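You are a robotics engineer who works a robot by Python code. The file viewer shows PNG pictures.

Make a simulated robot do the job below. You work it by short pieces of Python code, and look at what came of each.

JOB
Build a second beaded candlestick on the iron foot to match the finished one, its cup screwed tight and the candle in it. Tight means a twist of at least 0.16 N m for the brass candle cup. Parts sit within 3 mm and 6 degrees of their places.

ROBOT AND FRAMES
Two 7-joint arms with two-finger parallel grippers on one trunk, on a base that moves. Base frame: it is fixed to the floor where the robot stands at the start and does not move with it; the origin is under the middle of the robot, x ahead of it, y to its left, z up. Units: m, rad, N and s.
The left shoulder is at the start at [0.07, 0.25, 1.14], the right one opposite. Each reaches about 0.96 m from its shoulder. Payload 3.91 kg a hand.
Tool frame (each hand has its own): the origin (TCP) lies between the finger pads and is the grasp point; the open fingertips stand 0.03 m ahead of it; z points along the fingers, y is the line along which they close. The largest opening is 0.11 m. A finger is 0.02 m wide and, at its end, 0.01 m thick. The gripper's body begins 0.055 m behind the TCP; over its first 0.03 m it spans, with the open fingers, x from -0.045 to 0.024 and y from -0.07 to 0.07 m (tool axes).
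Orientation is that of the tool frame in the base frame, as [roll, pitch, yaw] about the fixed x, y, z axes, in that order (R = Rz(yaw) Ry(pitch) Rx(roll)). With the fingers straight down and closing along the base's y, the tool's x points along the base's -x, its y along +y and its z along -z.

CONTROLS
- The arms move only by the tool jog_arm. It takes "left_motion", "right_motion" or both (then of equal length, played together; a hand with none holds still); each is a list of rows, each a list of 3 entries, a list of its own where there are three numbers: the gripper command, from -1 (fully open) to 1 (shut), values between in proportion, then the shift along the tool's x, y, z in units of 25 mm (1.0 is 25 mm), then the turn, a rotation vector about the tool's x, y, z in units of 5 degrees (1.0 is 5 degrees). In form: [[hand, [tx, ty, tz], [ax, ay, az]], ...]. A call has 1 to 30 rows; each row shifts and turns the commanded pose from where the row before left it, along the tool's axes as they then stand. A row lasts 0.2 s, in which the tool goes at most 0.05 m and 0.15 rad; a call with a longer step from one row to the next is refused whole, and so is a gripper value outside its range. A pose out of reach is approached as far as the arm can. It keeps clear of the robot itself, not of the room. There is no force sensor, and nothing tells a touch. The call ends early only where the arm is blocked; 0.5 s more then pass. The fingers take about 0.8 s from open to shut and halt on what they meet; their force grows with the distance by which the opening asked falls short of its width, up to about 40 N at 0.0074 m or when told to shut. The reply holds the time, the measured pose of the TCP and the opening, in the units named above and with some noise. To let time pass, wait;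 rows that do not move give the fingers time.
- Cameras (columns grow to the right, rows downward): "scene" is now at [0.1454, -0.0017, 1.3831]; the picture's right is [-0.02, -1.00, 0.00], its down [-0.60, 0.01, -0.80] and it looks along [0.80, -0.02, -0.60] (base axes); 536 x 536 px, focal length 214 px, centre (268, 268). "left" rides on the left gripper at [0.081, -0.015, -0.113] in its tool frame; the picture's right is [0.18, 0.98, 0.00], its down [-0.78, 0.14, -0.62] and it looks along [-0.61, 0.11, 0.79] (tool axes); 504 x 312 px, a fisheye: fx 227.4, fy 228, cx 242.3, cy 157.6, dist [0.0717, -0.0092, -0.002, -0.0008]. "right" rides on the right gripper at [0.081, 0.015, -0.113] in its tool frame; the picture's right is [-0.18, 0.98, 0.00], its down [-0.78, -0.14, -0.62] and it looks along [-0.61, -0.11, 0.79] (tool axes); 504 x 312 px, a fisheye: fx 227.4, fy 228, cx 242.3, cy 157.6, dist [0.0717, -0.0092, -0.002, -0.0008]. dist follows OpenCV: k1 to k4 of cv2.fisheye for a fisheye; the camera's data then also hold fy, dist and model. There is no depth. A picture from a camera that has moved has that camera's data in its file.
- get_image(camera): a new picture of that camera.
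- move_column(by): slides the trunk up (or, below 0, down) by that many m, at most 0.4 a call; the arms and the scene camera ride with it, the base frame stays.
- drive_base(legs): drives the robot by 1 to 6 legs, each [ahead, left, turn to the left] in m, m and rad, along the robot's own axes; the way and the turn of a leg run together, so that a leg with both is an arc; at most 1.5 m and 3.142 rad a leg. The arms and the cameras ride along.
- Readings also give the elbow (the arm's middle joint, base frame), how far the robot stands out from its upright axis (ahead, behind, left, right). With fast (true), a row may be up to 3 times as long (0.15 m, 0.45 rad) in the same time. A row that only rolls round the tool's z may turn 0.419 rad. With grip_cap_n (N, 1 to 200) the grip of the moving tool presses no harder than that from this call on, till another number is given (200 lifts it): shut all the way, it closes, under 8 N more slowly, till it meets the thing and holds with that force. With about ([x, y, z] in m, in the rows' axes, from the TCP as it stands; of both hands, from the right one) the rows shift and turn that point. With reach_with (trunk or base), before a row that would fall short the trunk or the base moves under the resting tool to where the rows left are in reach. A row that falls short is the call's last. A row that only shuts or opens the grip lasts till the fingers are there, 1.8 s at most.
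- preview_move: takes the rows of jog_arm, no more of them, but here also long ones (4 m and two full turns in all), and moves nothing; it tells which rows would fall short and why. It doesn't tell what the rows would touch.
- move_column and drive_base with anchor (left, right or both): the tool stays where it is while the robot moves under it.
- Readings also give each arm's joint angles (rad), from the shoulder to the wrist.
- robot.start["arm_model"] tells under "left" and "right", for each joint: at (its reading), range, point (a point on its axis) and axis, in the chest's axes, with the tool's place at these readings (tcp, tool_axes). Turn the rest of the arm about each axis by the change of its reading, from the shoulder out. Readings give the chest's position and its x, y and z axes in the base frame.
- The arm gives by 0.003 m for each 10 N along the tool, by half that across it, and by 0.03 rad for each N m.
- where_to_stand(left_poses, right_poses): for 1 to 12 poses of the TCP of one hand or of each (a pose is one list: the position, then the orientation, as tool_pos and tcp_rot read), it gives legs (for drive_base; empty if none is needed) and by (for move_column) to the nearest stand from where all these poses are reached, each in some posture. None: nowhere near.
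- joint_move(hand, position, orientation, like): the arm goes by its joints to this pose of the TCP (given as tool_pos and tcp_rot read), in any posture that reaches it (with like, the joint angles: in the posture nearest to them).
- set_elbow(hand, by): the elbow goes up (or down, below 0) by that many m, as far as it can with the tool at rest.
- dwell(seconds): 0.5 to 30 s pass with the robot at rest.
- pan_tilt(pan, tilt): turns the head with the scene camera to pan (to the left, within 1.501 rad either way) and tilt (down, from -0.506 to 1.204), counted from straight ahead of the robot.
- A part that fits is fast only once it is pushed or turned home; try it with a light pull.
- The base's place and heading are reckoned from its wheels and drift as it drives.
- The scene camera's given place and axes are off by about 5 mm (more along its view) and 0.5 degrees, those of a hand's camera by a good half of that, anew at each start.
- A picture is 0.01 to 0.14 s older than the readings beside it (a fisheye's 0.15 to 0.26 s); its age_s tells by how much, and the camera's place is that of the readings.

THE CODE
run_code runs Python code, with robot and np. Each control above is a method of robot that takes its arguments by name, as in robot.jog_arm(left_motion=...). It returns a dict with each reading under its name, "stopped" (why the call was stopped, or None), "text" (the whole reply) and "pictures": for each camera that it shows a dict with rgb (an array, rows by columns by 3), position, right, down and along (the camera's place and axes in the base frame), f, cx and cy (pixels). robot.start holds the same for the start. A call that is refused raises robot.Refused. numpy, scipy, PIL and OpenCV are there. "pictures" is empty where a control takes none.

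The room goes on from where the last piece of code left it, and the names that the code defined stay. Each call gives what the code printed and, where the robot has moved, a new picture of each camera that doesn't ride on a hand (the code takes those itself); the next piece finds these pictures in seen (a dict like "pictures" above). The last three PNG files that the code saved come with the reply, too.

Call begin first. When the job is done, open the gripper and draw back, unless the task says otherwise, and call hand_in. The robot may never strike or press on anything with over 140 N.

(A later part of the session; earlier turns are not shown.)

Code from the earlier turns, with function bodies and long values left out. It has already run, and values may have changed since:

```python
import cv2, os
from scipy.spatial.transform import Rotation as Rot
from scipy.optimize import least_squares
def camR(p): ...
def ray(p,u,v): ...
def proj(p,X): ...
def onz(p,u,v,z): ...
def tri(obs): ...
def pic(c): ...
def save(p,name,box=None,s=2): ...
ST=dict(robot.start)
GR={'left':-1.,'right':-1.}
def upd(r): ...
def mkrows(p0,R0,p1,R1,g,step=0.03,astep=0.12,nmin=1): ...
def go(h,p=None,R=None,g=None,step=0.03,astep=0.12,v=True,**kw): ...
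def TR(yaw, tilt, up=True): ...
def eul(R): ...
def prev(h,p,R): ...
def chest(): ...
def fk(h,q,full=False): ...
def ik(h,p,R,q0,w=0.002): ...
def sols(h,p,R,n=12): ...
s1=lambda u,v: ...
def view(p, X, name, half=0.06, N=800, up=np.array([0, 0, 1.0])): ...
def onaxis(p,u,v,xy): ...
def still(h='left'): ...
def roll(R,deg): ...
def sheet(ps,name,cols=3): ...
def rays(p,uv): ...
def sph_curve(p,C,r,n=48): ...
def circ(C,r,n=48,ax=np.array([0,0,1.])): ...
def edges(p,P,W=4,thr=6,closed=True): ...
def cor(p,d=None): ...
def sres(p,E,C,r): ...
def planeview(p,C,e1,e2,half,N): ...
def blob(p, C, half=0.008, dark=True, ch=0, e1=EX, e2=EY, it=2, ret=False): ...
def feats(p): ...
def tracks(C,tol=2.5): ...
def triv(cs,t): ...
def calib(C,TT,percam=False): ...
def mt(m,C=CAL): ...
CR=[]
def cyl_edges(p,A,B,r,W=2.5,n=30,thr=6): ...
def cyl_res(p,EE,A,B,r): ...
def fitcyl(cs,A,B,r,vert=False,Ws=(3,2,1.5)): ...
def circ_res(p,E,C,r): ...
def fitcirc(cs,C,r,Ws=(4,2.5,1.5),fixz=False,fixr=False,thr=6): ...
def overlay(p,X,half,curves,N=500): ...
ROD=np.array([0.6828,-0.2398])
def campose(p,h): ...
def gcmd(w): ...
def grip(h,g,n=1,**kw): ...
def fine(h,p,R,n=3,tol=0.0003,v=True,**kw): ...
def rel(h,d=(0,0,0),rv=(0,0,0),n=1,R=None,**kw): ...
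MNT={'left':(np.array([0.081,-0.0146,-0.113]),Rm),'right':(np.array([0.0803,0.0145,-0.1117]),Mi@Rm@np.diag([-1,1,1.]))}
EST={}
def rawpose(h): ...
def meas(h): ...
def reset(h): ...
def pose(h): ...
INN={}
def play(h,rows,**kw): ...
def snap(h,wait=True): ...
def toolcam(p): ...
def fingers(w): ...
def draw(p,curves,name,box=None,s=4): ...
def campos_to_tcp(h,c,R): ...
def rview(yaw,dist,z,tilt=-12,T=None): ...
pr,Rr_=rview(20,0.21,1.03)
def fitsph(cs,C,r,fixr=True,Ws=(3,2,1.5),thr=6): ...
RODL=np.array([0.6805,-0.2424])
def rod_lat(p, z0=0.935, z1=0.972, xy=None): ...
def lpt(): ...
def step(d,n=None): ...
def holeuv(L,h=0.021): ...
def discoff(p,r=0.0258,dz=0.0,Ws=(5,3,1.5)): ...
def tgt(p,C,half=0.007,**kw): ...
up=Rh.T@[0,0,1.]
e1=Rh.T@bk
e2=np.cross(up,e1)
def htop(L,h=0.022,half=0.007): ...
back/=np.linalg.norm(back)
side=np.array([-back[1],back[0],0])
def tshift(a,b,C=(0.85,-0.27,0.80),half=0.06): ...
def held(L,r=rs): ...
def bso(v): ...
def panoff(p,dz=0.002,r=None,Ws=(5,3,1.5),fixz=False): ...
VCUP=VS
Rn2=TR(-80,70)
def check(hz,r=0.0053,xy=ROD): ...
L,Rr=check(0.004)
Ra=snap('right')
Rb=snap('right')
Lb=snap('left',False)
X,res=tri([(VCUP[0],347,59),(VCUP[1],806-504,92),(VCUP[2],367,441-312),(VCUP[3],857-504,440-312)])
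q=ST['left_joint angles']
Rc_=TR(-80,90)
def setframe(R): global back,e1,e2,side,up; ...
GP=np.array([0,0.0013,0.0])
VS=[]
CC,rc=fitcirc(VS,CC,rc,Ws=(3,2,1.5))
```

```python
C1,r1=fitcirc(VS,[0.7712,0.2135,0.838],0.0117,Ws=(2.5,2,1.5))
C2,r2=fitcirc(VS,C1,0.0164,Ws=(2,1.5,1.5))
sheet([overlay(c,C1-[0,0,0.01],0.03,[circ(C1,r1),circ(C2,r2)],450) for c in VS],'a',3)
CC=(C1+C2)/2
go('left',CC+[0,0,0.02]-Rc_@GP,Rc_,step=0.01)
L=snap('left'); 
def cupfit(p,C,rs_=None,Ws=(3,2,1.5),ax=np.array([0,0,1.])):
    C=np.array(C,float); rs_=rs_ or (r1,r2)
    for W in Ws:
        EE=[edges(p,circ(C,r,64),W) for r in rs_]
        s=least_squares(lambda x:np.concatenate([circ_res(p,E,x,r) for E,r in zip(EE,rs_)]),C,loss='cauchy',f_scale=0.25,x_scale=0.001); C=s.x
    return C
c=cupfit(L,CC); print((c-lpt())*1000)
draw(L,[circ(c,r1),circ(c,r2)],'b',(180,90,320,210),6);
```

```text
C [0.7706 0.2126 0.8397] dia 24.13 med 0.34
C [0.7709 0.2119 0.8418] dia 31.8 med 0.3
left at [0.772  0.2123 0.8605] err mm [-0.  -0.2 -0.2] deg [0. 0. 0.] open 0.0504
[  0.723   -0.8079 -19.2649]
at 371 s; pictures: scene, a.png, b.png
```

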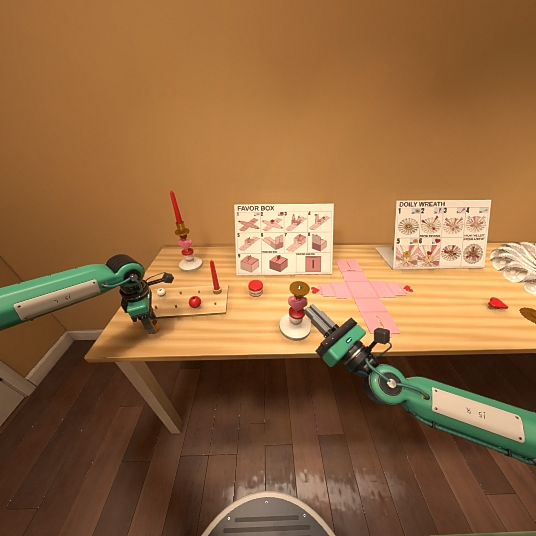

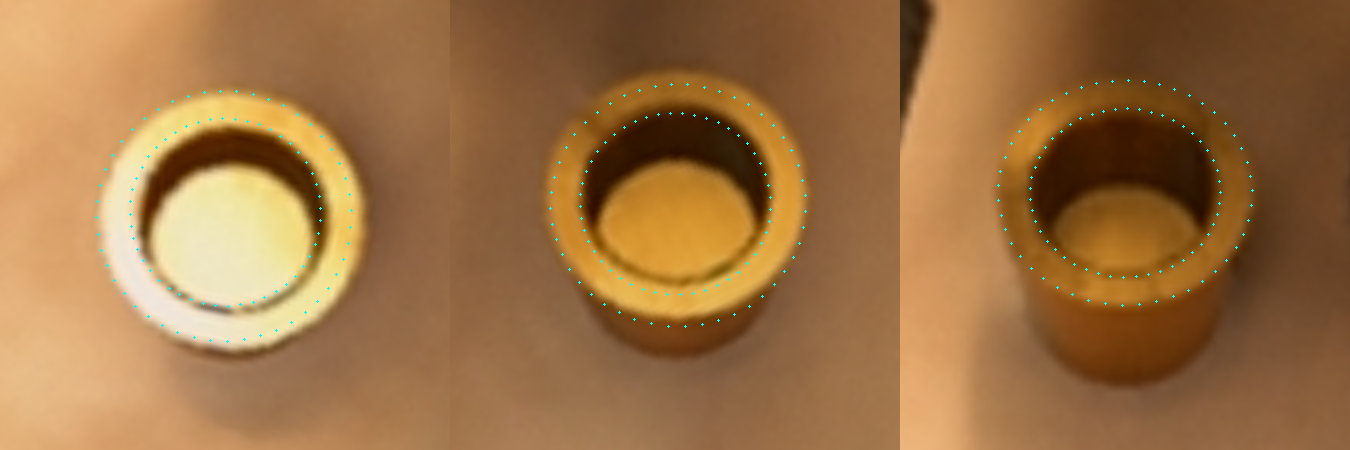

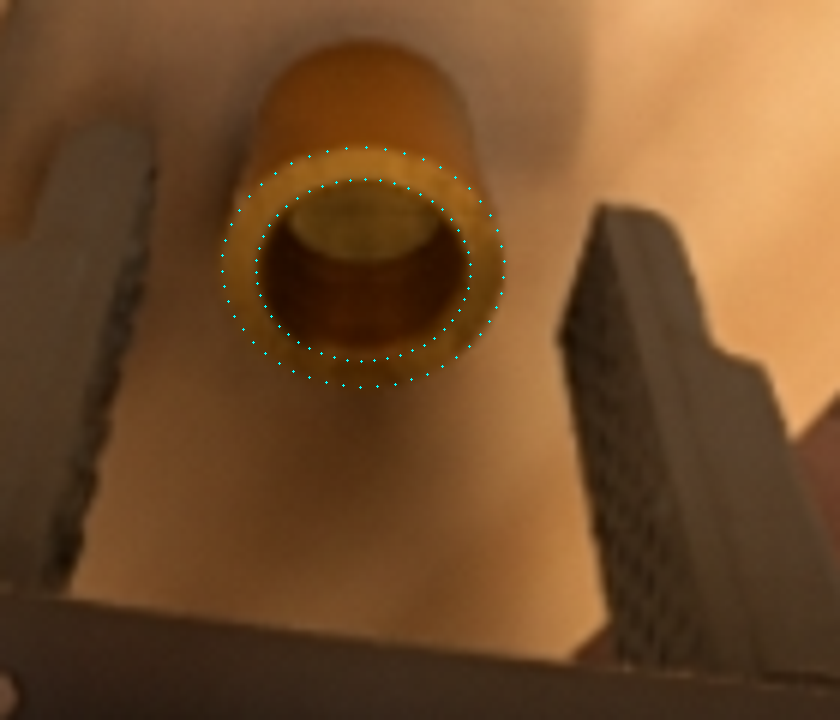

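```python
def play(h,rows,**kw):
    p,R,vp,vr=EST[h]; dist=0;ang=0
    for g,t,a in rows:
        t=np.array(t)*0.025; a=np.radians(np.array(a)*5); p=p+R@t; R=R@Rot.from_rotvec(a).as_matrix(); dist+=np.linalg.norm(t); ang+=np.linalg.norm(a)
    bad=False
    for i in range(0,len(rows),30):
        r=upd(robot.jog_arm(**{h+'_motion':rows[i:i+30]},**kw))
        if r.get('stopped') or 'short' in r['text']: print(r['text']);bad=True;break
    pm,Rm_=meas(h); e=pm-p; er=Rot.from_matrix(Rm_@R.T).as_rotvec(); INN[h]=(np.round(e*1000,1),np.round(np.degrees(er),2))
    if bad or np.linalg.norm(e)>0.004 or np.linalg.norm(er)>0.02:
        print('  RESET',h,INN[h]); reset(h)
    elif dist+ang>1e-6:
        vp+=(0.006*dist)**2+(0.002*ang)**2+min(0.0005,0.0001+dist*0.05)**2; vr+=(0.01*dist)**2+(0.005*ang)**2+min(0.0015,0.0002+dist*0.1)**2
        k=vp/(vp+0.0006**2); kr=vr/(vr+0.002**2)
        EST[h]=[p+k*e,Rot.from_rotvec(kr*er).as_matrix()@R,vp*(1-k),vr*(1-kr)]
    return r
r1,r2=0.0116,0.0162
step([0.0005,0.0003,-0.021],5)
La=snap('left'); c=cupfit(La,lpt()); print((c-lpt())*1000,c)
sheet([draw(La,[circ(c,r1),circ(c,r2)],None,(195,110,295,210),7)],'a',1)
```

```text
[-0.2325 -0.0329 -0.4937] [0.771  0.2115 0.8396]
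at 373 s; pictures: scene, a.png
```

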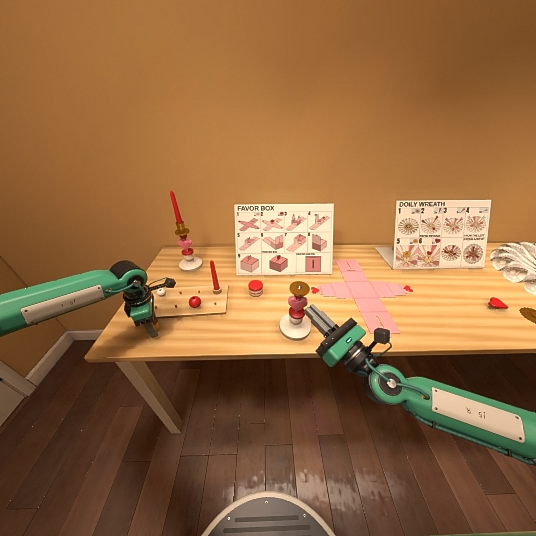

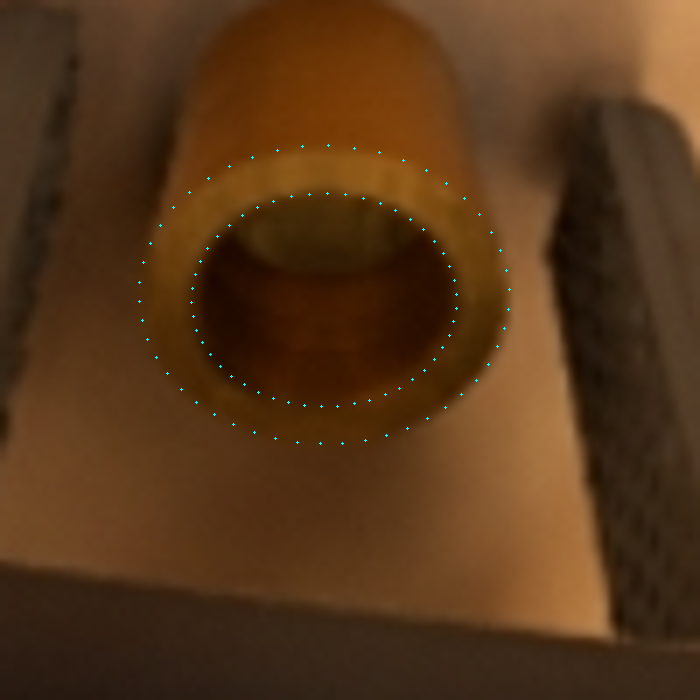

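```python
grip('left',1,grip_cap_n=20); Lb=snap('left'); print((cupfit(Lb,lpt())-lpt())*1000)
step([0,0,0.03],4)
go('left',pose('left')[0]+[0,0,0.19])
print(prev('left',np.r_[RODL,1.07]-Rc_@GP,Rc_))
go('left',np.r_[RODL,1.07]-Rc_@GP,Rc_)
go('right',pr,Rr_)
go('left',np.r_[RODL,1.036]-Rc_@GP,Rc_,step=0.012)
print(ST['left_joint angles'])
L=snap('left'); Rr=snap('right',False); c=cupfit(L,lpt()); print(L['tR'].T@(c-L['tp'])*1000)
view(Rr,[*ROD,1.005],'a',0.04,800); save(L,'b')
```

```text
left opening 0.0317
[ 0.2026 -0.17   -0.3204]
left at [0.7722 0.2124 1.0596] err mm [-0.3  1.  -1.1] deg [-0. -0. -0.] open 0.0317
every row is in reach
  RESET left (array([-0.2, -1.4, -4. ]), array([-0.02, -0.36,  0.09]))
left at [ 0.6816 -0.2435  1.066 ] err mm [-0.2 -1.4 -4. ] deg [-0.  -0.4  0.1] open 0.0317
right at [ 0.5925 -0.2436  0.9749] err mm [ 0.2 -0.2  0.2] deg [ 0.  -0.1  0. ] open 0.0059
left at [ 0.6823 -0.2418  1.0375] err mm [0.5 0.4 1.5] deg [0.1 0.1 0.1] open 0.0317
[1.7, 0.03, -1.508, 1.288, -1.464, 1.67, 0.07]
[-0.0319  1.332   0.2721]
at 386 s; pictures: scene, a.png, b.png
```

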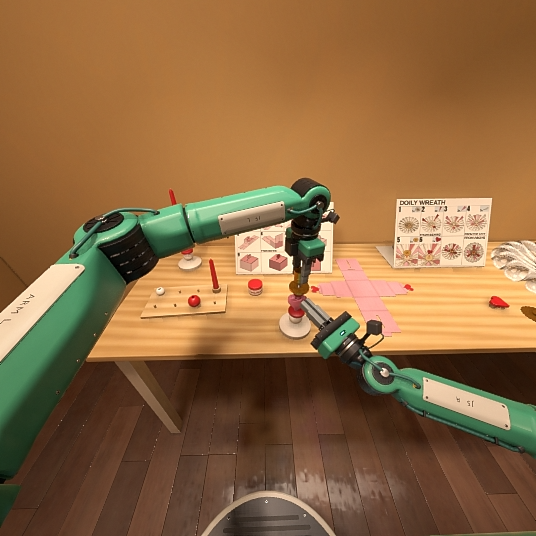

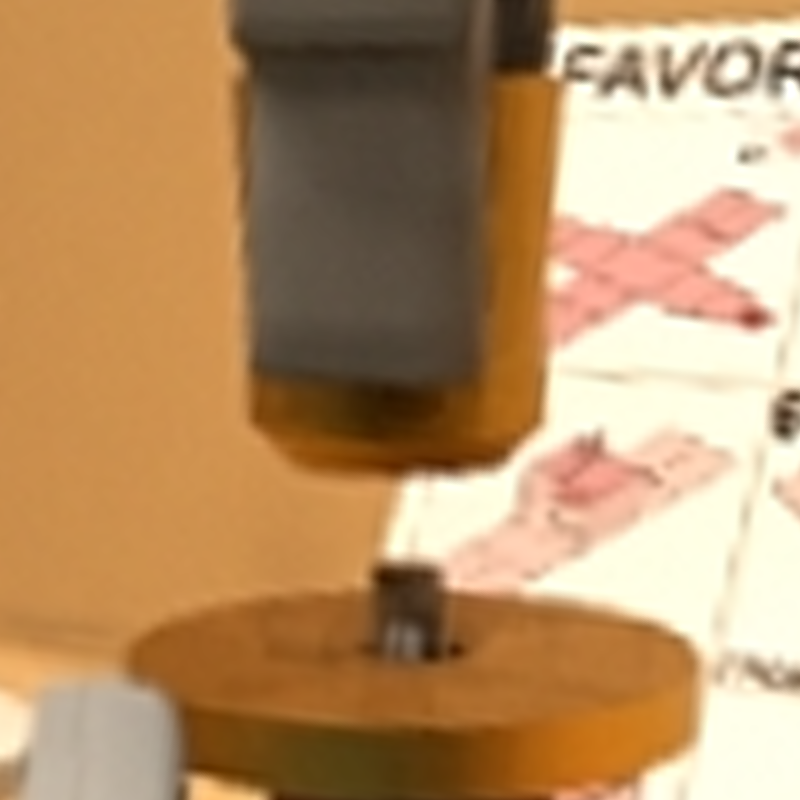

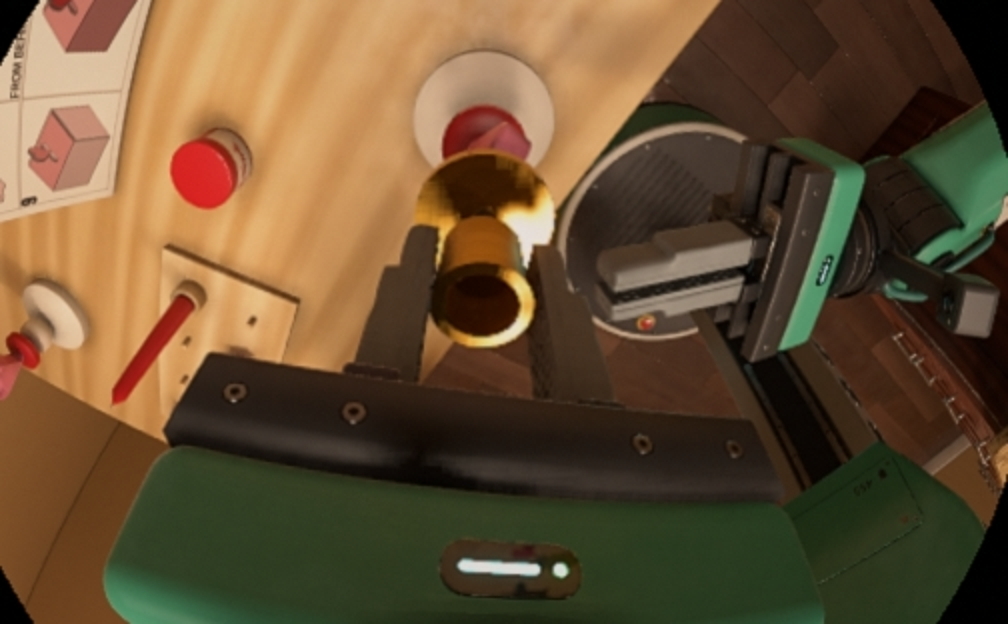

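```python
def spin(deg,stepdeg=12,dz=0.0,g=None,**kw):
    # positive = clockwise seen from above (about tool z); dz>0 goes down
    n=max(1,int(np.ceil(abs(deg)/stepdeg)))
    if g is not None: GR['left']=g
    return play('left',[[float(GR['left']),[0,0,dz/n/0.025],[0,0,deg/n/5]]]*n,**kw)
def lat(p,z0,z1,r,xy=None,W0=5):
    xy0=ROD.copy() if xy is None else np.array(xy,float); xy=xy0.copy(); a=xy-p['position'][:2]; a/=np.linalg.norm(a); lt=np.array([-a[1],a[0]])
    for W in (W0,2.5,1.5):
        E=cyl_edges(p,np.r_[xy,z0],np.r_[xy,z1],r,W,n=10)
        s=least_squares(lambda x:cyl_res(p,E,np.r_[xy+x[0]*lt,z0],np.r_[xy+x[0]*lt,z1],x[1]),[0,r],loss='cauchy',f_scale=0.2,x_scale=0.001)
        xy=xy+s.x[0]*lt; r=s.x[1]
    return round(float((xy-xy0)@lt*1000),2),round(float(r*2000),2)
def yawof(): R=pose('left')[1]; return np.degrees(np.arctan2(R[1,0],R[0,0]))
ims=[]
print('rod',lat(Rr,0.981,0.986,0.0037,W0=3))
for a in (0,-45,-55,-50):
    if a: spin(a)
    Rr=snap('right'); print(round(yawof()),lat(Rr,1.0025,1.0055,0.0147),pose('left')[0],ST['left_joint angles'],INN['left'])
    ims.append(view(Rr,[*ROD,1.01],None,0.035,500))
sheet(ims,'a',2)
```

```text
rod (-0.85, 7.07)
-80 (0.32, 29.31) [ 0.6823 -0.2418  1.0375] [1.7, 0.03, -1.508, 1.288, -1.464, 1.67, 0.07] (array([0.8, 0.6, 2.4]), array([0.18, 0.13, 0.12]))
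-35 (0.52, 29.74) [ 0.6819 -0.2417  1.039 ] [1.717, 0.03, -1.531, 1.29, -1.443, 1.655, 0.85] (array([-0.5,  0.1,  1.7]), array([ 0.18,  0.03, -0.14]))
20 (-1.14, 29.93) [ 0.6817 -0.2414  1.0397] [1.738, 0.033, -1.564, 1.292, -1.41, 1.625, 1.803] (array([-0.2,  0.3,  0.8]), array([-0.32,  0.18, -0.14]))
70 (-1.68, 29.7) [ 0.6819 -0.2412  1.0399] [1.784, 0.03, -1.623, 1.29, -1.353, 1.587, 2.667] (array([0.2, 0.2, 0.2]), array([ 0.08, -0.01, -0.02]))
at 392 s; pictures: scene, a.png
```

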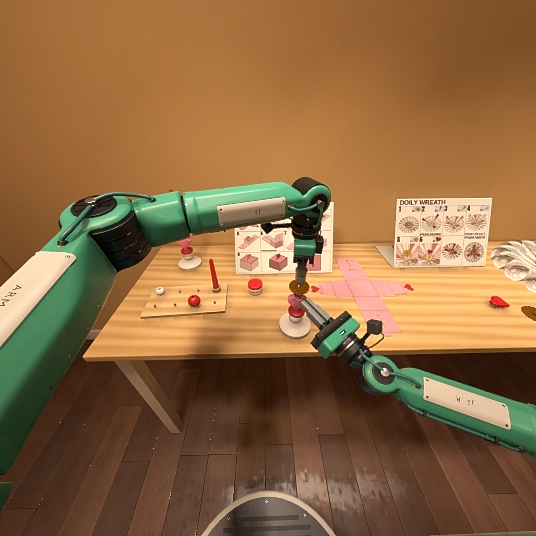

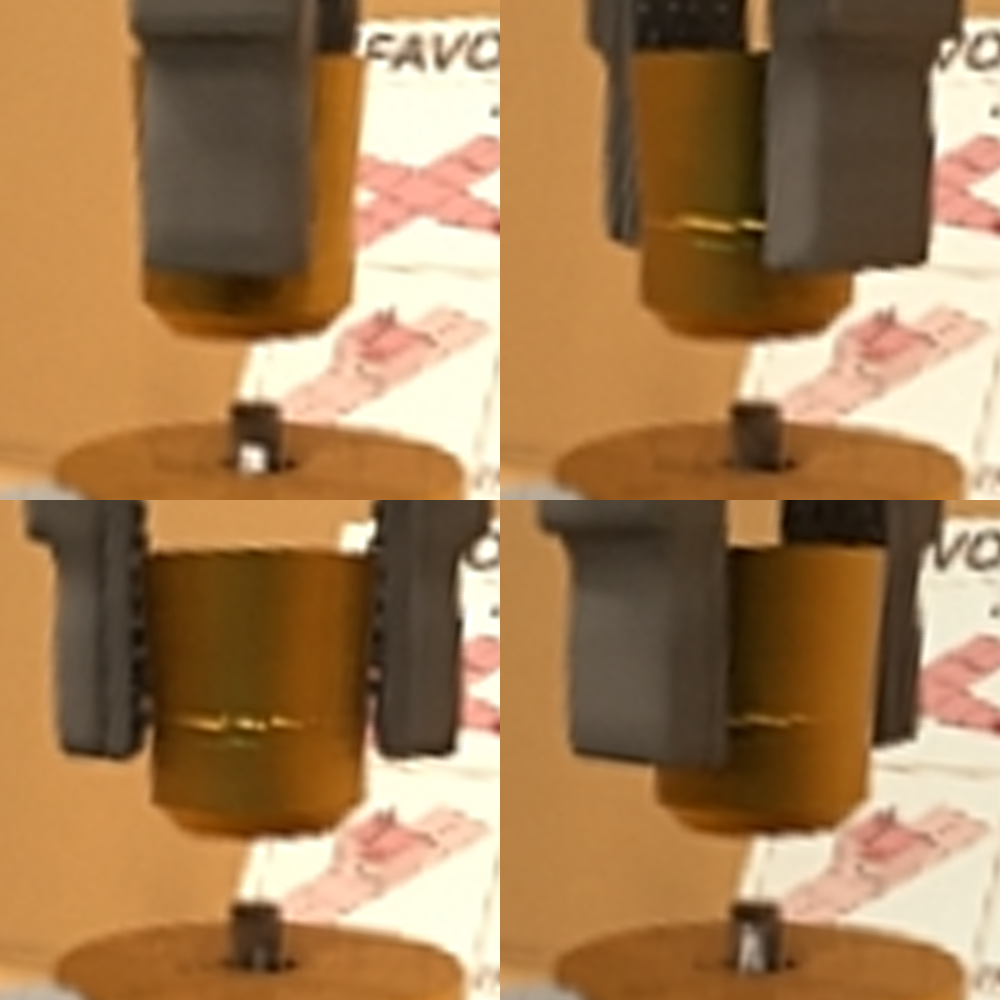

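```python
D=[]
for k in range(8):
    spin(40); Rr=snap('right'); y=yawof(); l=lat(Rr,1.0025,1.0055,0.0147); D.append((y,l[0]))
    print(round(y),l,pose('left')[0],ST['left_joint angles'])
for k in range(8):
    spin(-40); Rr=snap('right'); y=yawof(); l=lat(Rr,1.0025,1.0055,0.0147); D.append((y,l[0]))
    print(round(y),l,pose('left')[0],ST['left_joint angles'])
D=np.array(D); A=np.c_[np.ones(len(D)),np.cos(np.radians(D[:,0]-111)),np.cos(np.radians(D[:,0]-201))]
s=np.linalg.lstsq(A,D[:,1],rcond=None)[0]; print(s,np.round(D[:,1]-A@s,2))
```

```text
30 (-1.54, 29.95) [ 0.6821 -0.2415  1.0404] [1.761, 0.028, -1.588, 1.286, -1.388, 1.613, 1.983]
-10 (0.22, 29.43) [ 0.6814 -0.2415  1.0399] [1.738, 0.033, -1.559, 1.297, -1.419, 1.63, 1.292]
-50 (0.63, 29.76) [ 0.6818 -0.2408  1.0392] [1.719, 0.033, -1.531, 1.292, -1.44, 1.651, 0.59]
-90 (0.33, 29.37) [ 0.6815 -0.242   1.0394] [1.705, 0.03, -1.51, 1.292, -1.463, 1.67, -0.105]
-130 (0.39, 29.39) [ 0.6809 -0.2407  1.0391] [1.691, 0.03, -1.491, 1.292, -1.477, 1.684, -0.798]
-170 (-0.89, 29.06) [ 0.681  -0.2414  1.0404] [1.682, 0.028, -1.477, 1.292, -1.492, 1.696, -1.497]
150 (-1.6, 29.55) [ 0.6817 -0.2409  1.0402] [1.672, 0.028, -1.461, 1.292, -1.503, 1.705, -2.19]
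110 (-2.06, 29.76) [ 0.6812 -0.2413  1.0386] [1.665, 0.026, -1.452, 1.293, -1.515, 1.712, -2.89]
150 (-2.51, 29.98) [ 0.6819 -0.2422  1.0389] [1.672, 0.026, -1.463, 1.288, -1.503, 1.703, -2.201]
-170 (-1.37, 29.82) [ 0.6826 -0.2417  1.0386] [1.681, 0.028, -1.477, 1.288, -1.492, 1.695, -1.503]
-130 (0.13, 29.09) [ 0.6826 -0.2413  1.0387] [1.691, 0.03, -1.491, 1.29, -1.478, 1.684, -0.81]
-90 (1.07, 29.09) [ 0.683  -0.2405  1.0393] [1.703, 0.031, -1.508, 1.293, -1.463, 1.67, -0.11]
-50 (1.43, 29.62) [ 0.681  -0.241   1.0389] [1.719, 0.033, -1.531, 1.297, -1.447, 1.655, 0.593]
-10 (0.18, 29.26) [ 0.6817 -0.2414  1.0398] [1.735, 0.031, -1.552, 1.292, -1.421, 1.637, 1.286]
30 (-0.39, 29.98) [ 0.6817 -0.2408  1.0396] [1.754, 0.033, -1.583, 1.297, -1.398, 1.614, 1.984]
70 (-1.04, 29.73) [ 0.6815 -0.2407  1.0394] [1.777, 0.035, -1.614, 1.299, -1.365, 1.588, 2.676]
[-0.6025 -1.5447 -0.1197] [-0.82 -0.08 -0.27 -0.47  0.35  0.13  0.28  0.08 -0.63 -0.35  0.09  0.28
  0.53 -0.12  0.34  0.65]
at 419 s; pictures: scene
```

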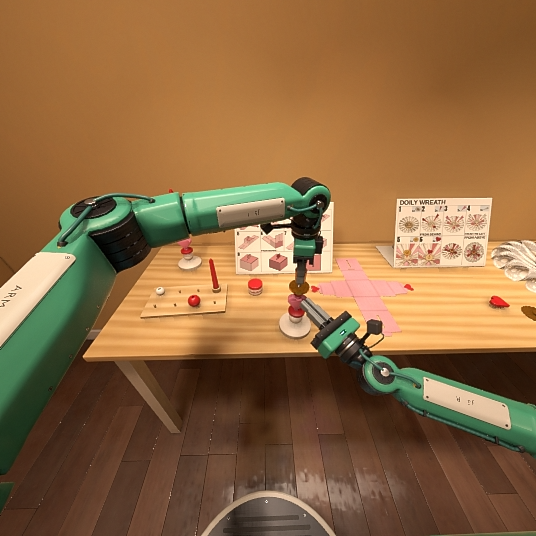

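```python
ABOUT=np.array([-0.0015,-0.0001,0])
def rgo(yaw,dist=0.222,z=1.003,tilt=-10):
    p,R=pose('right'); c=p+R@MNT['right'][0]; y0=np.degrees(np.arctan2(*(ROD-c[:2])[::-1]))
    n=max(1,int(np.ceil(abs(yaw-y0)/22)))
    for k in range(1,n+1):
        pp,RR=rview(y0+(yaw-y0)*k/n,dist+(0.008 if k<n else 0),z,tilt)
        t=prev('right',pp,RR)
        if 'every row' not in t: print(t); return False
        go('right',pp,RR,v=False)
    return True
step([0,0,-0.007],3)
def cupalign(name='a'):
    Rr=snap('right'); zb=pose('left')[0][2]-0.040
    a=lat(Rr,zb+0.0045,zb+0.0075,0.0147); b=lat(Rr,0.9805,0.9855,0.0037,W0=3)
    v=ROD-Rr['position'][:2]; v/=np.linalg.norm(v); lt=np.array([-v[1],v[0]])
    print('cup',a,'rod',b,'diff',round(a[0]-b[0],2),lt)
    return overlay(Rr,[*ROD,1.0],0.035,[np.linspace([*(ROD+lt*b[0]/1000),0.97],[*(ROD+lt*b[0]/1000),1.04],30)],600),a[0]-b[0],lt
rgo(15); Va,da,la=cupalign()
rgo(92); Vb,db,lb=cupalign()
sheet([Va,Vb],'a',2)
dd=np.linalg.solve(np.array([la,lb]),-np.array([da,db])); print(dd)
```

```text
cup (-2.05, 29.94) rod (-0.58, 7.07) diff -1.47 [-0.2704  0.9628]
cup (2.43, 32.09) rod (0.38, 7.01) diff 2.05 [-0.9989 -0.0462]
[1.9562 2.0763]
at 426 s; pictures: scene, a.png
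```

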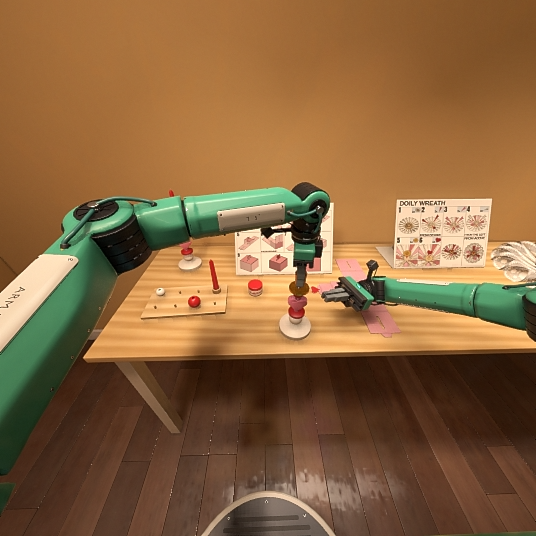

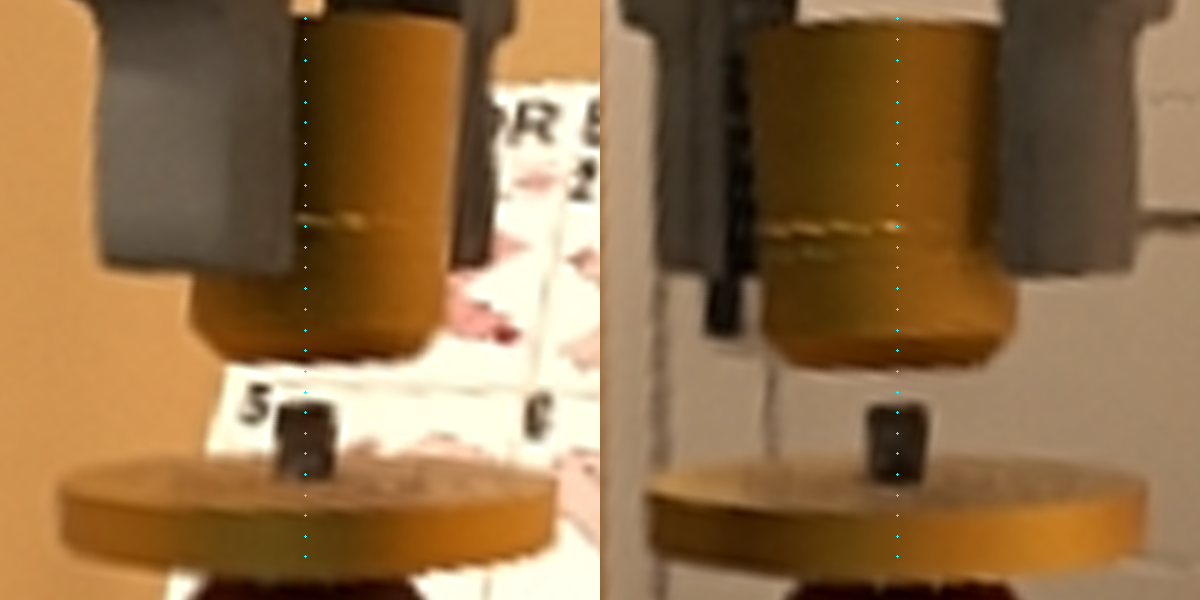

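```python
step([0.0009,0.0018,-0.001],2)
def brass_lat(Rr,zb):
    v=ROD-Rr['position'][:2]; v/=np.linalg.norm(v); lt=np.array([-v[1],v[0],0])
    im,P=planeview(Rr,[*ROD,zb],lt,np.array([0,0,1.]),0.025,250); im=im.astype(float)
    s=(im[...,0]-im[...,2])/(im[...,0]+im[...,2]+1); row=s[120:130].mean(0); th=(np.median(row[100:150])+np.median(np.r_[row[:20],row[-20:]]))/2
    i=np.where(row>th)[0]; return round(((i[0]+i[-1])/2-124.5)*0.2,2),round((i[-1]-i[0])*0.2,1)
Vb,db,lb=cupalign(); Rr=snap('right',False); print(brass_lat(Rr,pose('left')[0][2]-0.036))
rgo(15); Va,da,la=cupalign()
sheet([Va,Vb],'a',2)
```

```text
cup (1.95, 32.98) rod (0.37, 6.99) diff 1.58 [-0.9989 -0.0462]
(np.float64(0.6), np.float64(28.6))
cup (-0.7, 29.75) rod (-0.98, 6.72) diff 0.28 [-0.2612  0.9653]
at 432 s; pictures: scene, a.png
```

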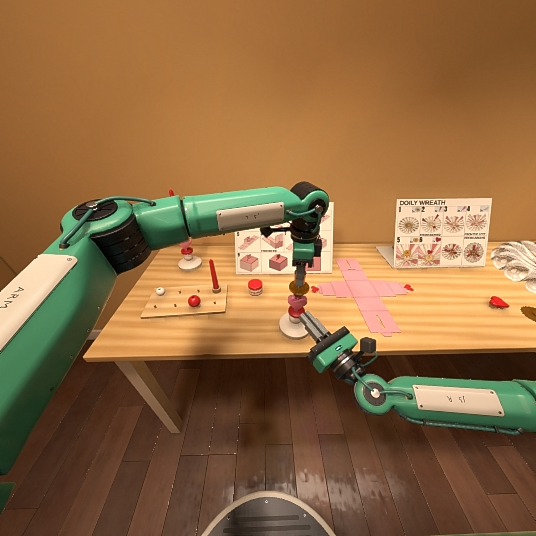

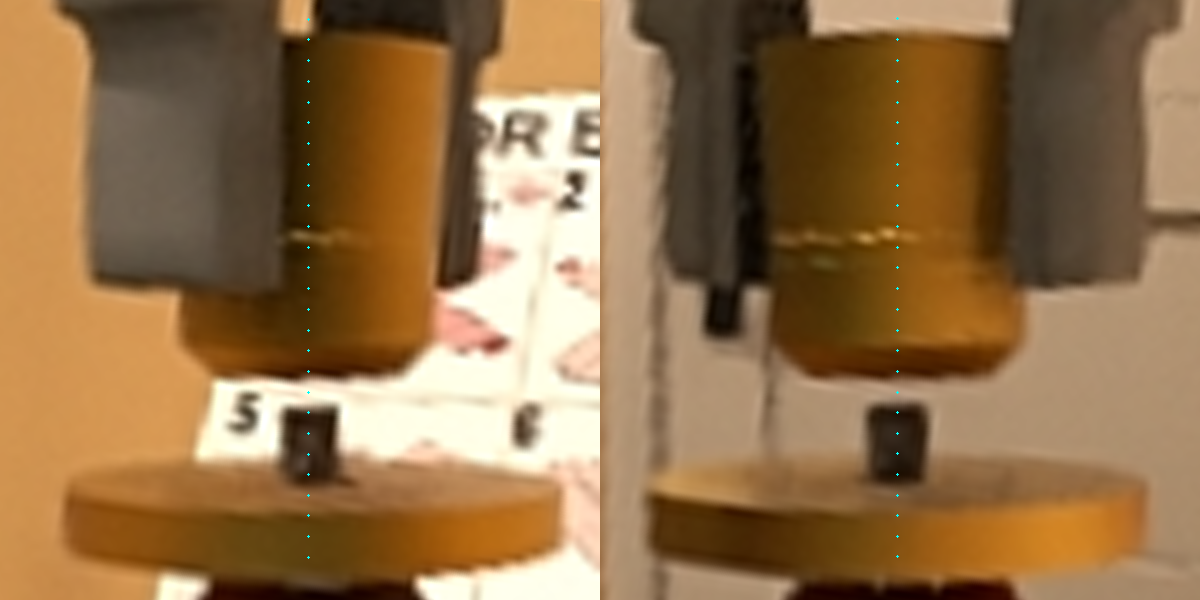

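```python
RS=snap('right')
def rs_(wait=True):
    # picture from the resting right camera, with a fixed camera pose
    if wait: upd(robot.dwell(seconds=0.5))
    q={k:v for k,v in RS.items() if k!='_g'}; q['rgb']=pic('right')['rgb']; return q
v=ROD-RS['position'][:2]; v/=np.linalg.norm(v); LT=np.array([-v[1],v[0],0]); ZZ=np.array([0,0,1.])
def sv(p,zc=0.998,half=0.036,N=720):
    return planeview(p,[*ROD,zc],-LT,-ZZ,half,N)[0]
def match(A,B,box,m=150):
    x0,y0,x1,y1=box; T_=A[y0:y1,x0:x1]; X0,Y0=max(0,x0-25),max(0,y0-m); S=B[Y0:y1+m,X0:x1+25]
    r=cv2.matchTemplate(S,T_,cv2.TM_CCOEFF_NORMED); _,mx,_,(u,v)=cv2.minMaxLoc(r)
    return round((u+X0-x0)*0.1,1),round((v+Y0-y0)*0.1,1),round(mx,2)
A0=sv(rs_(False)); ims=[A0]
step([0,-0.0002,-0.002],2)
for k in range(4):
    if k: step([0,0,-0.0015],2)
    B=sv(rs_()); ims.append(B)
    print(pose('left')[0],'cup',match(A0,B,(380,250,490,370)),'finger',match(A0,B,(90,220,240,350)),'pan',match(A0,B,(560,500,690,650),30))
    if k>=1 and match(A0,B,(380,250,490,370))[1]<2+1.5*k-1.2: break
sheet([{'rgb':i} for i in (ims[0],ims[-1])],'a',2)
```

```text
[ 0.6823 -0.2395  1.0299] cup (0.4, 1.9, 0.99) finger (-0.2, 1.9, 1.0) pan (0.0, 0.0, 1.0)
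[ 0.6822 -0.2397  1.0286] cup (-0.3, 3.3, 0.98) finger (0.0, 3.3, 0.99) pan (0.0, 0.0, 1.0)
[ 0.682  -0.2395  1.0266] cup (-0.1, 6.2, 0.97) finger (0.0, 6.2, 0.99) pan (0.0, 0.0, 1.0)
[ 0.682  -0.2393  1.0252] cup (0.6, 5.7, 0.96) finger (0.0, 6.1, 0.99) pan (0.0, 0.0, 1.0)
at 437 s; pictures: scene, a.png
```

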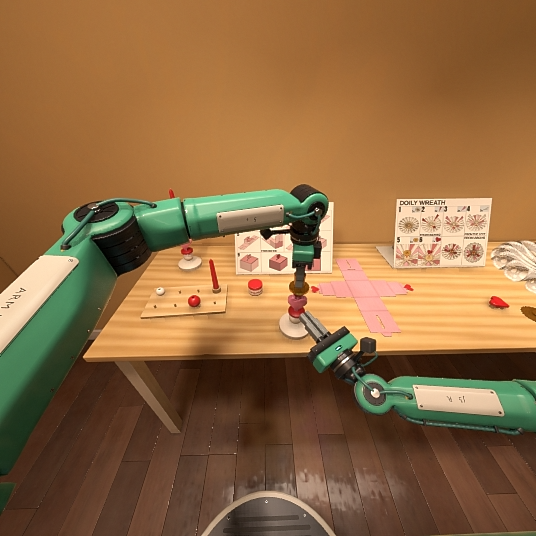

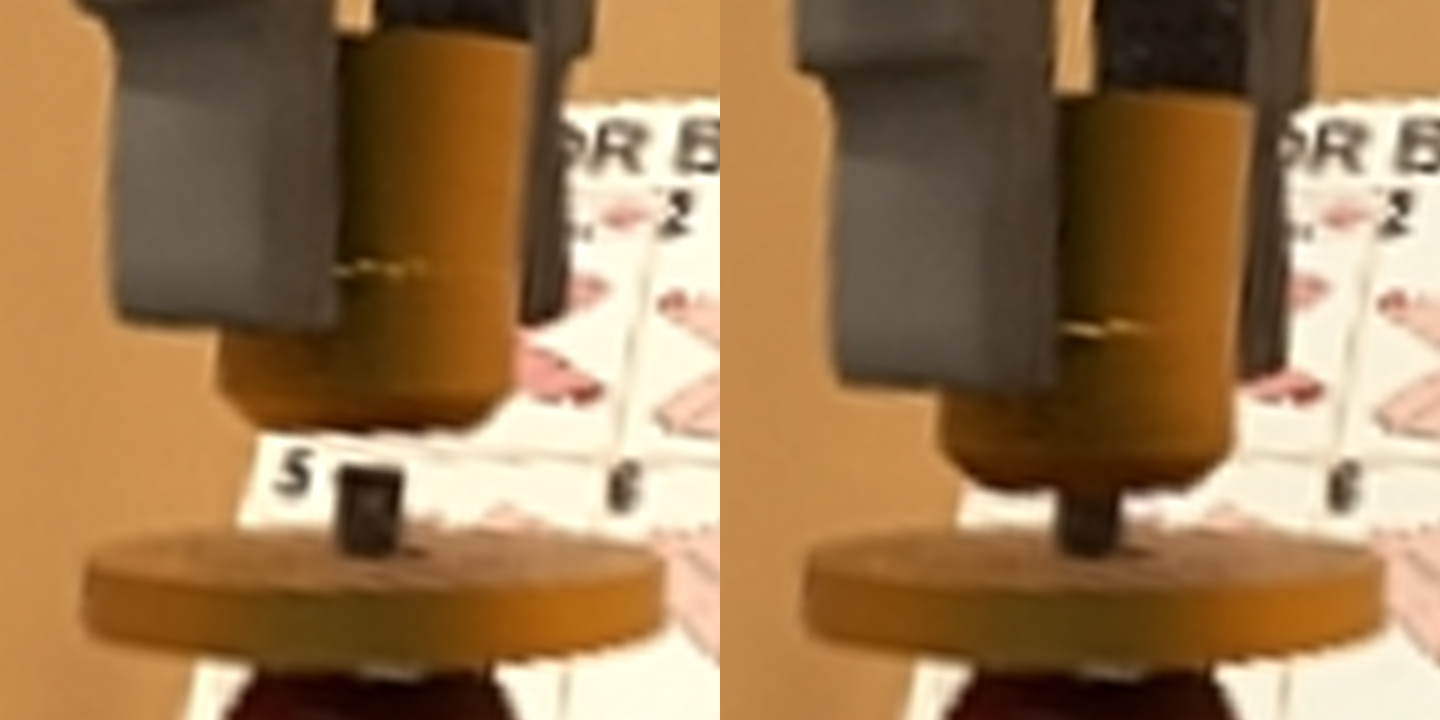

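```python
def cupz(im):
    # height (px, 0.1 mm) of the cup's lower edge against the bright sign, right of the rod
    g=im[:,430:455,2].astype(float).mean(1); seg=g[400:560]; i=np.argmax(np.gradient(seg)); return 400+i
print(cupz(A0),cupz(B))
step([0,0,-0.0012],2); B=sv(rs_()); print('finger',match(A0,B,(90,220,240,350)),cupz(B),'pan',match(A0,B,(560,500,690,650),30))
def spin(deg,stepdeg=10,dz=0.0,g=None,about=None,**kw):
    n=max(1,int(np.ceil(abs(deg)/stepdeg))); a=ABOUT if about is None else np.array(about)
    if g is not None: GR['left']=g
    Rz=Rot.from_euler('z',deg/n,degrees=True).as_matrix(); t=a-Rz@a+[0,0,dz/n]
    return play('left',[[float(GR['left']),(t/0.025).tolist(),[0,0,deg/n/5]]]*n,**kw)
ims=[B]
for k in range(2):
    spin(45,8,0.0002); C_=sv(rs_()); ims.append(C_); print(round(yawof()),cupz(C_),'pan',match(A0,C_,(560,500,690,650),30),INN['left'],ST['left_opening'])
sheet([{'rgb':i[100:,60:660]} for i in ims],'a',3)
```

```text
432 490
finger (0.1, 7.7, 1.0) 510 pan (-0.1, 0.0, 1.0)
25 510 pan (-0.3, -0.1, 0.98) (array([0.2, 0.4, 0.7]), array([ 0.03,  0.12, -0.03])) 0.0317
-20 516 pan (0.0, 0.0, 0.99) (array([-0.2, -0.5,  0.1]), array([ 0.22, -0.17,  0.07])) 0.0317
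at 442 s; pictures: scene, a.png
```

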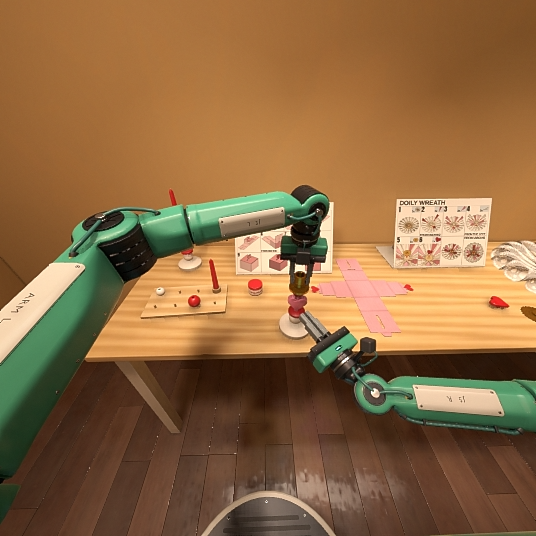

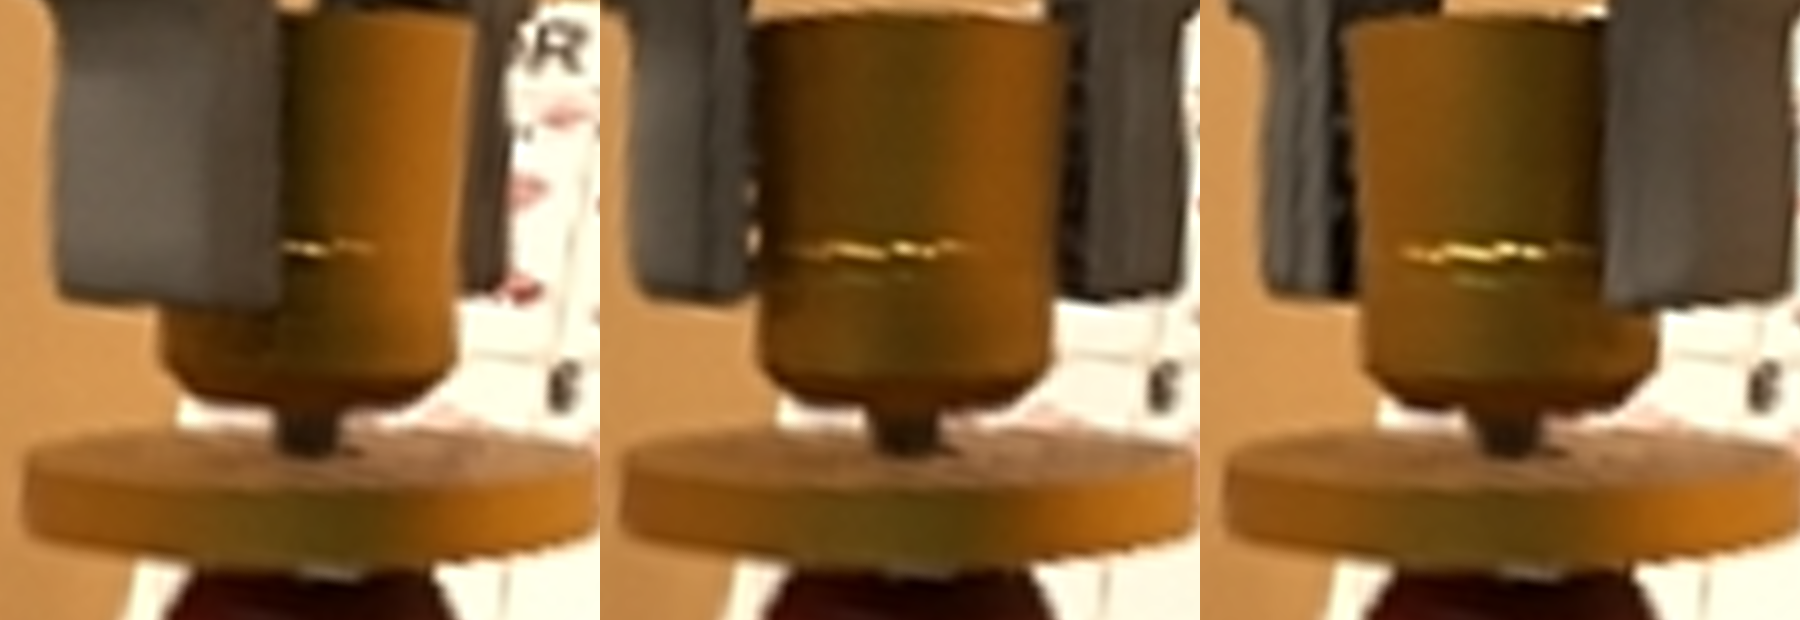

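```python
A1=C_; ims=[A1]
for k in range(3):
    step([0,0,-0.001],1); B=sv(rs_()); ims.append(B)
    f=match(A1,B,(450,300,600,420)); print(pose('left')[0],'finger',f,'cup',cupz(B),'pan',match(A0,B,(560,500,690,650),30),INN['left'])
    if f[1]<(k+1)-1.3: break
sheet([{'rgb':i[100:,60:660]} for i in (ims[0],ims[-1])],'a',2)
```

```text
[ 0.6828 -0.2416  1.024 ] finger (0.0, 0.0, 1.0) cup 514 pan (0.0, 0.0, 0.99) (array([-0. , -0.1,  1. ]), array([0.07, 0.03, 0.09]))
[ 0.6828 -0.2416  1.0235] finger (0.2, 0.1, 0.99) cup 517 pan (0.0, 0.1, 0.99) (array([-0.1, -0. ,  1.5]), array([0.04, 0.01, 0.06]))
at 444 s; pictures: scene, a.png
```

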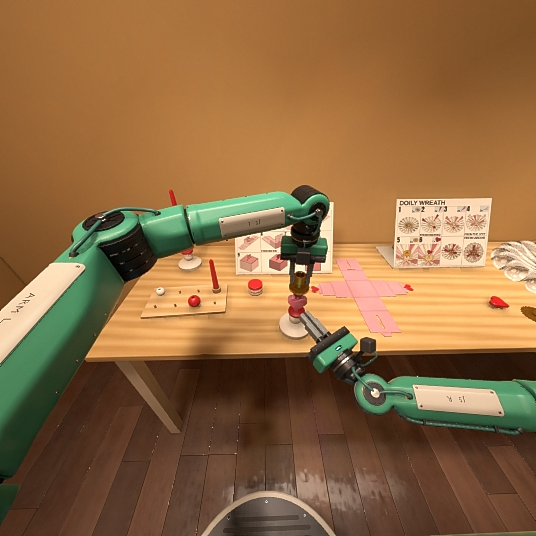

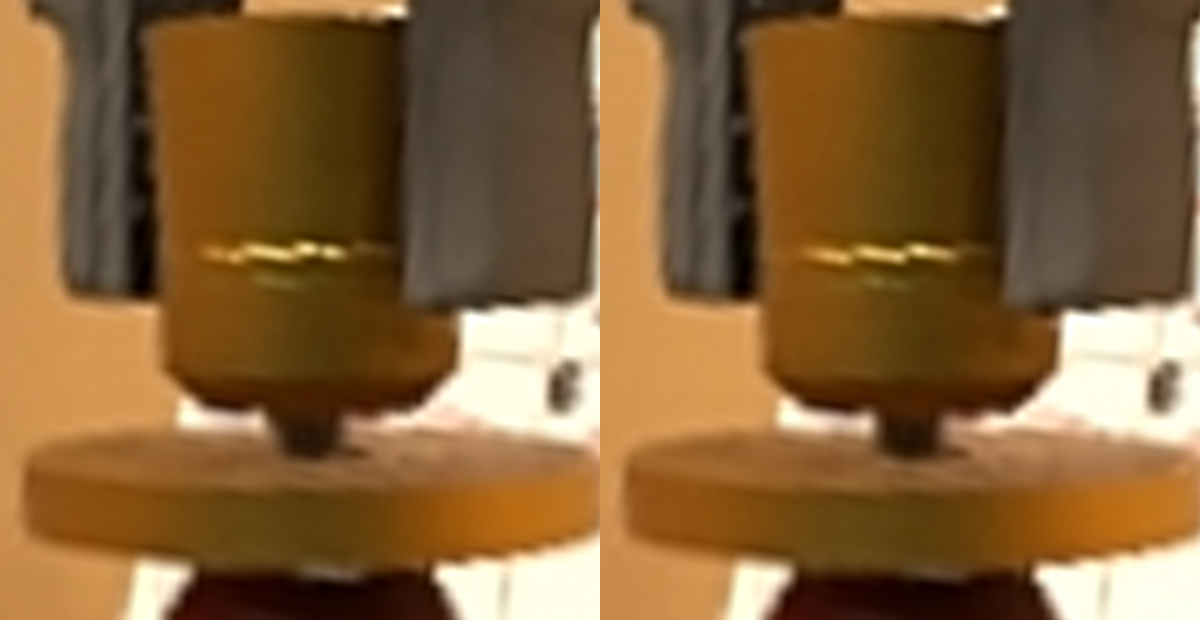

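```python
def heartimg(p): return planeview(p,[*ROD,0.93],-LT,-ZZ,0.04,400)[0]
H0=heartimg(rs_(False))
def groove(im):
    g=im[300:420,300:420].astype(float); s=(g[...,0]+g[...,1]).max(1); return 300+int(np.argmax(s))
ims=[]
for k in range(5):
    spin(46,8,0.0001); p=rs_(); C_=sv(p); ims.append(C_)
    print(round(yawof()),'bottom',cupz(C_),'groove',groove(C_),'pan',match(A0,C_,(560,500,690,650),30),'heart',match(H0,heartimg(p),(200,100,340,250),20),INN['left'],ST['left_opening'],ST['left_joint angles'][6])
sheet([{'rgb':i[100:,60:660]} for i in ims]+[{'rgb':cv2.resize(heartimg(p),(600,620))}],'a',3)
```

```text
-66 bottom 518 groove 356 pan (0.1, 0.1, 0.99) heart (0.1, 0.0, 1.0) (array([0.1, 0.1, 0.5]), array([ 0.04, -0.15,  0.1 ])) 0.0317 0.314
-112 bottom 520 groove 357 pan (0.1, 0.1, 0.99) heart (0.0, 0.0, 1.0) (array([ 0.6,  0.1, -0.6]), array([ 0.08,  0.1 , -0.22])) 0.0316 -0.489
-158 bottom 521 groove 357 pan (0.0, 0.1, 0.99) heart (0.0, 0.0, 1.0) (array([-0.5, -0.5,  0.7]), array([-0.18,  0.19,  0.15])) 0.0316 -1.286
156 bottom 522 groove 358 pan (0.0, 0.1, 0.99) heart (0.0, 0.0, 1.0) (array([ 0.3, -0.3, -0.7]), array([-0.14, -0.01, -0.2 ])) 0.0316 -2.089
110 bottom 525 groove 307 pan (0.1, 0.1, 1.0) heart (0.0, 0.0, 1.0) (array([ 0.3, -0. , -0.4]), array([ 0.26,  0.02, -0.06])) 0.0316 -2.892
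at 454 s; pictures: scene, a.png
```

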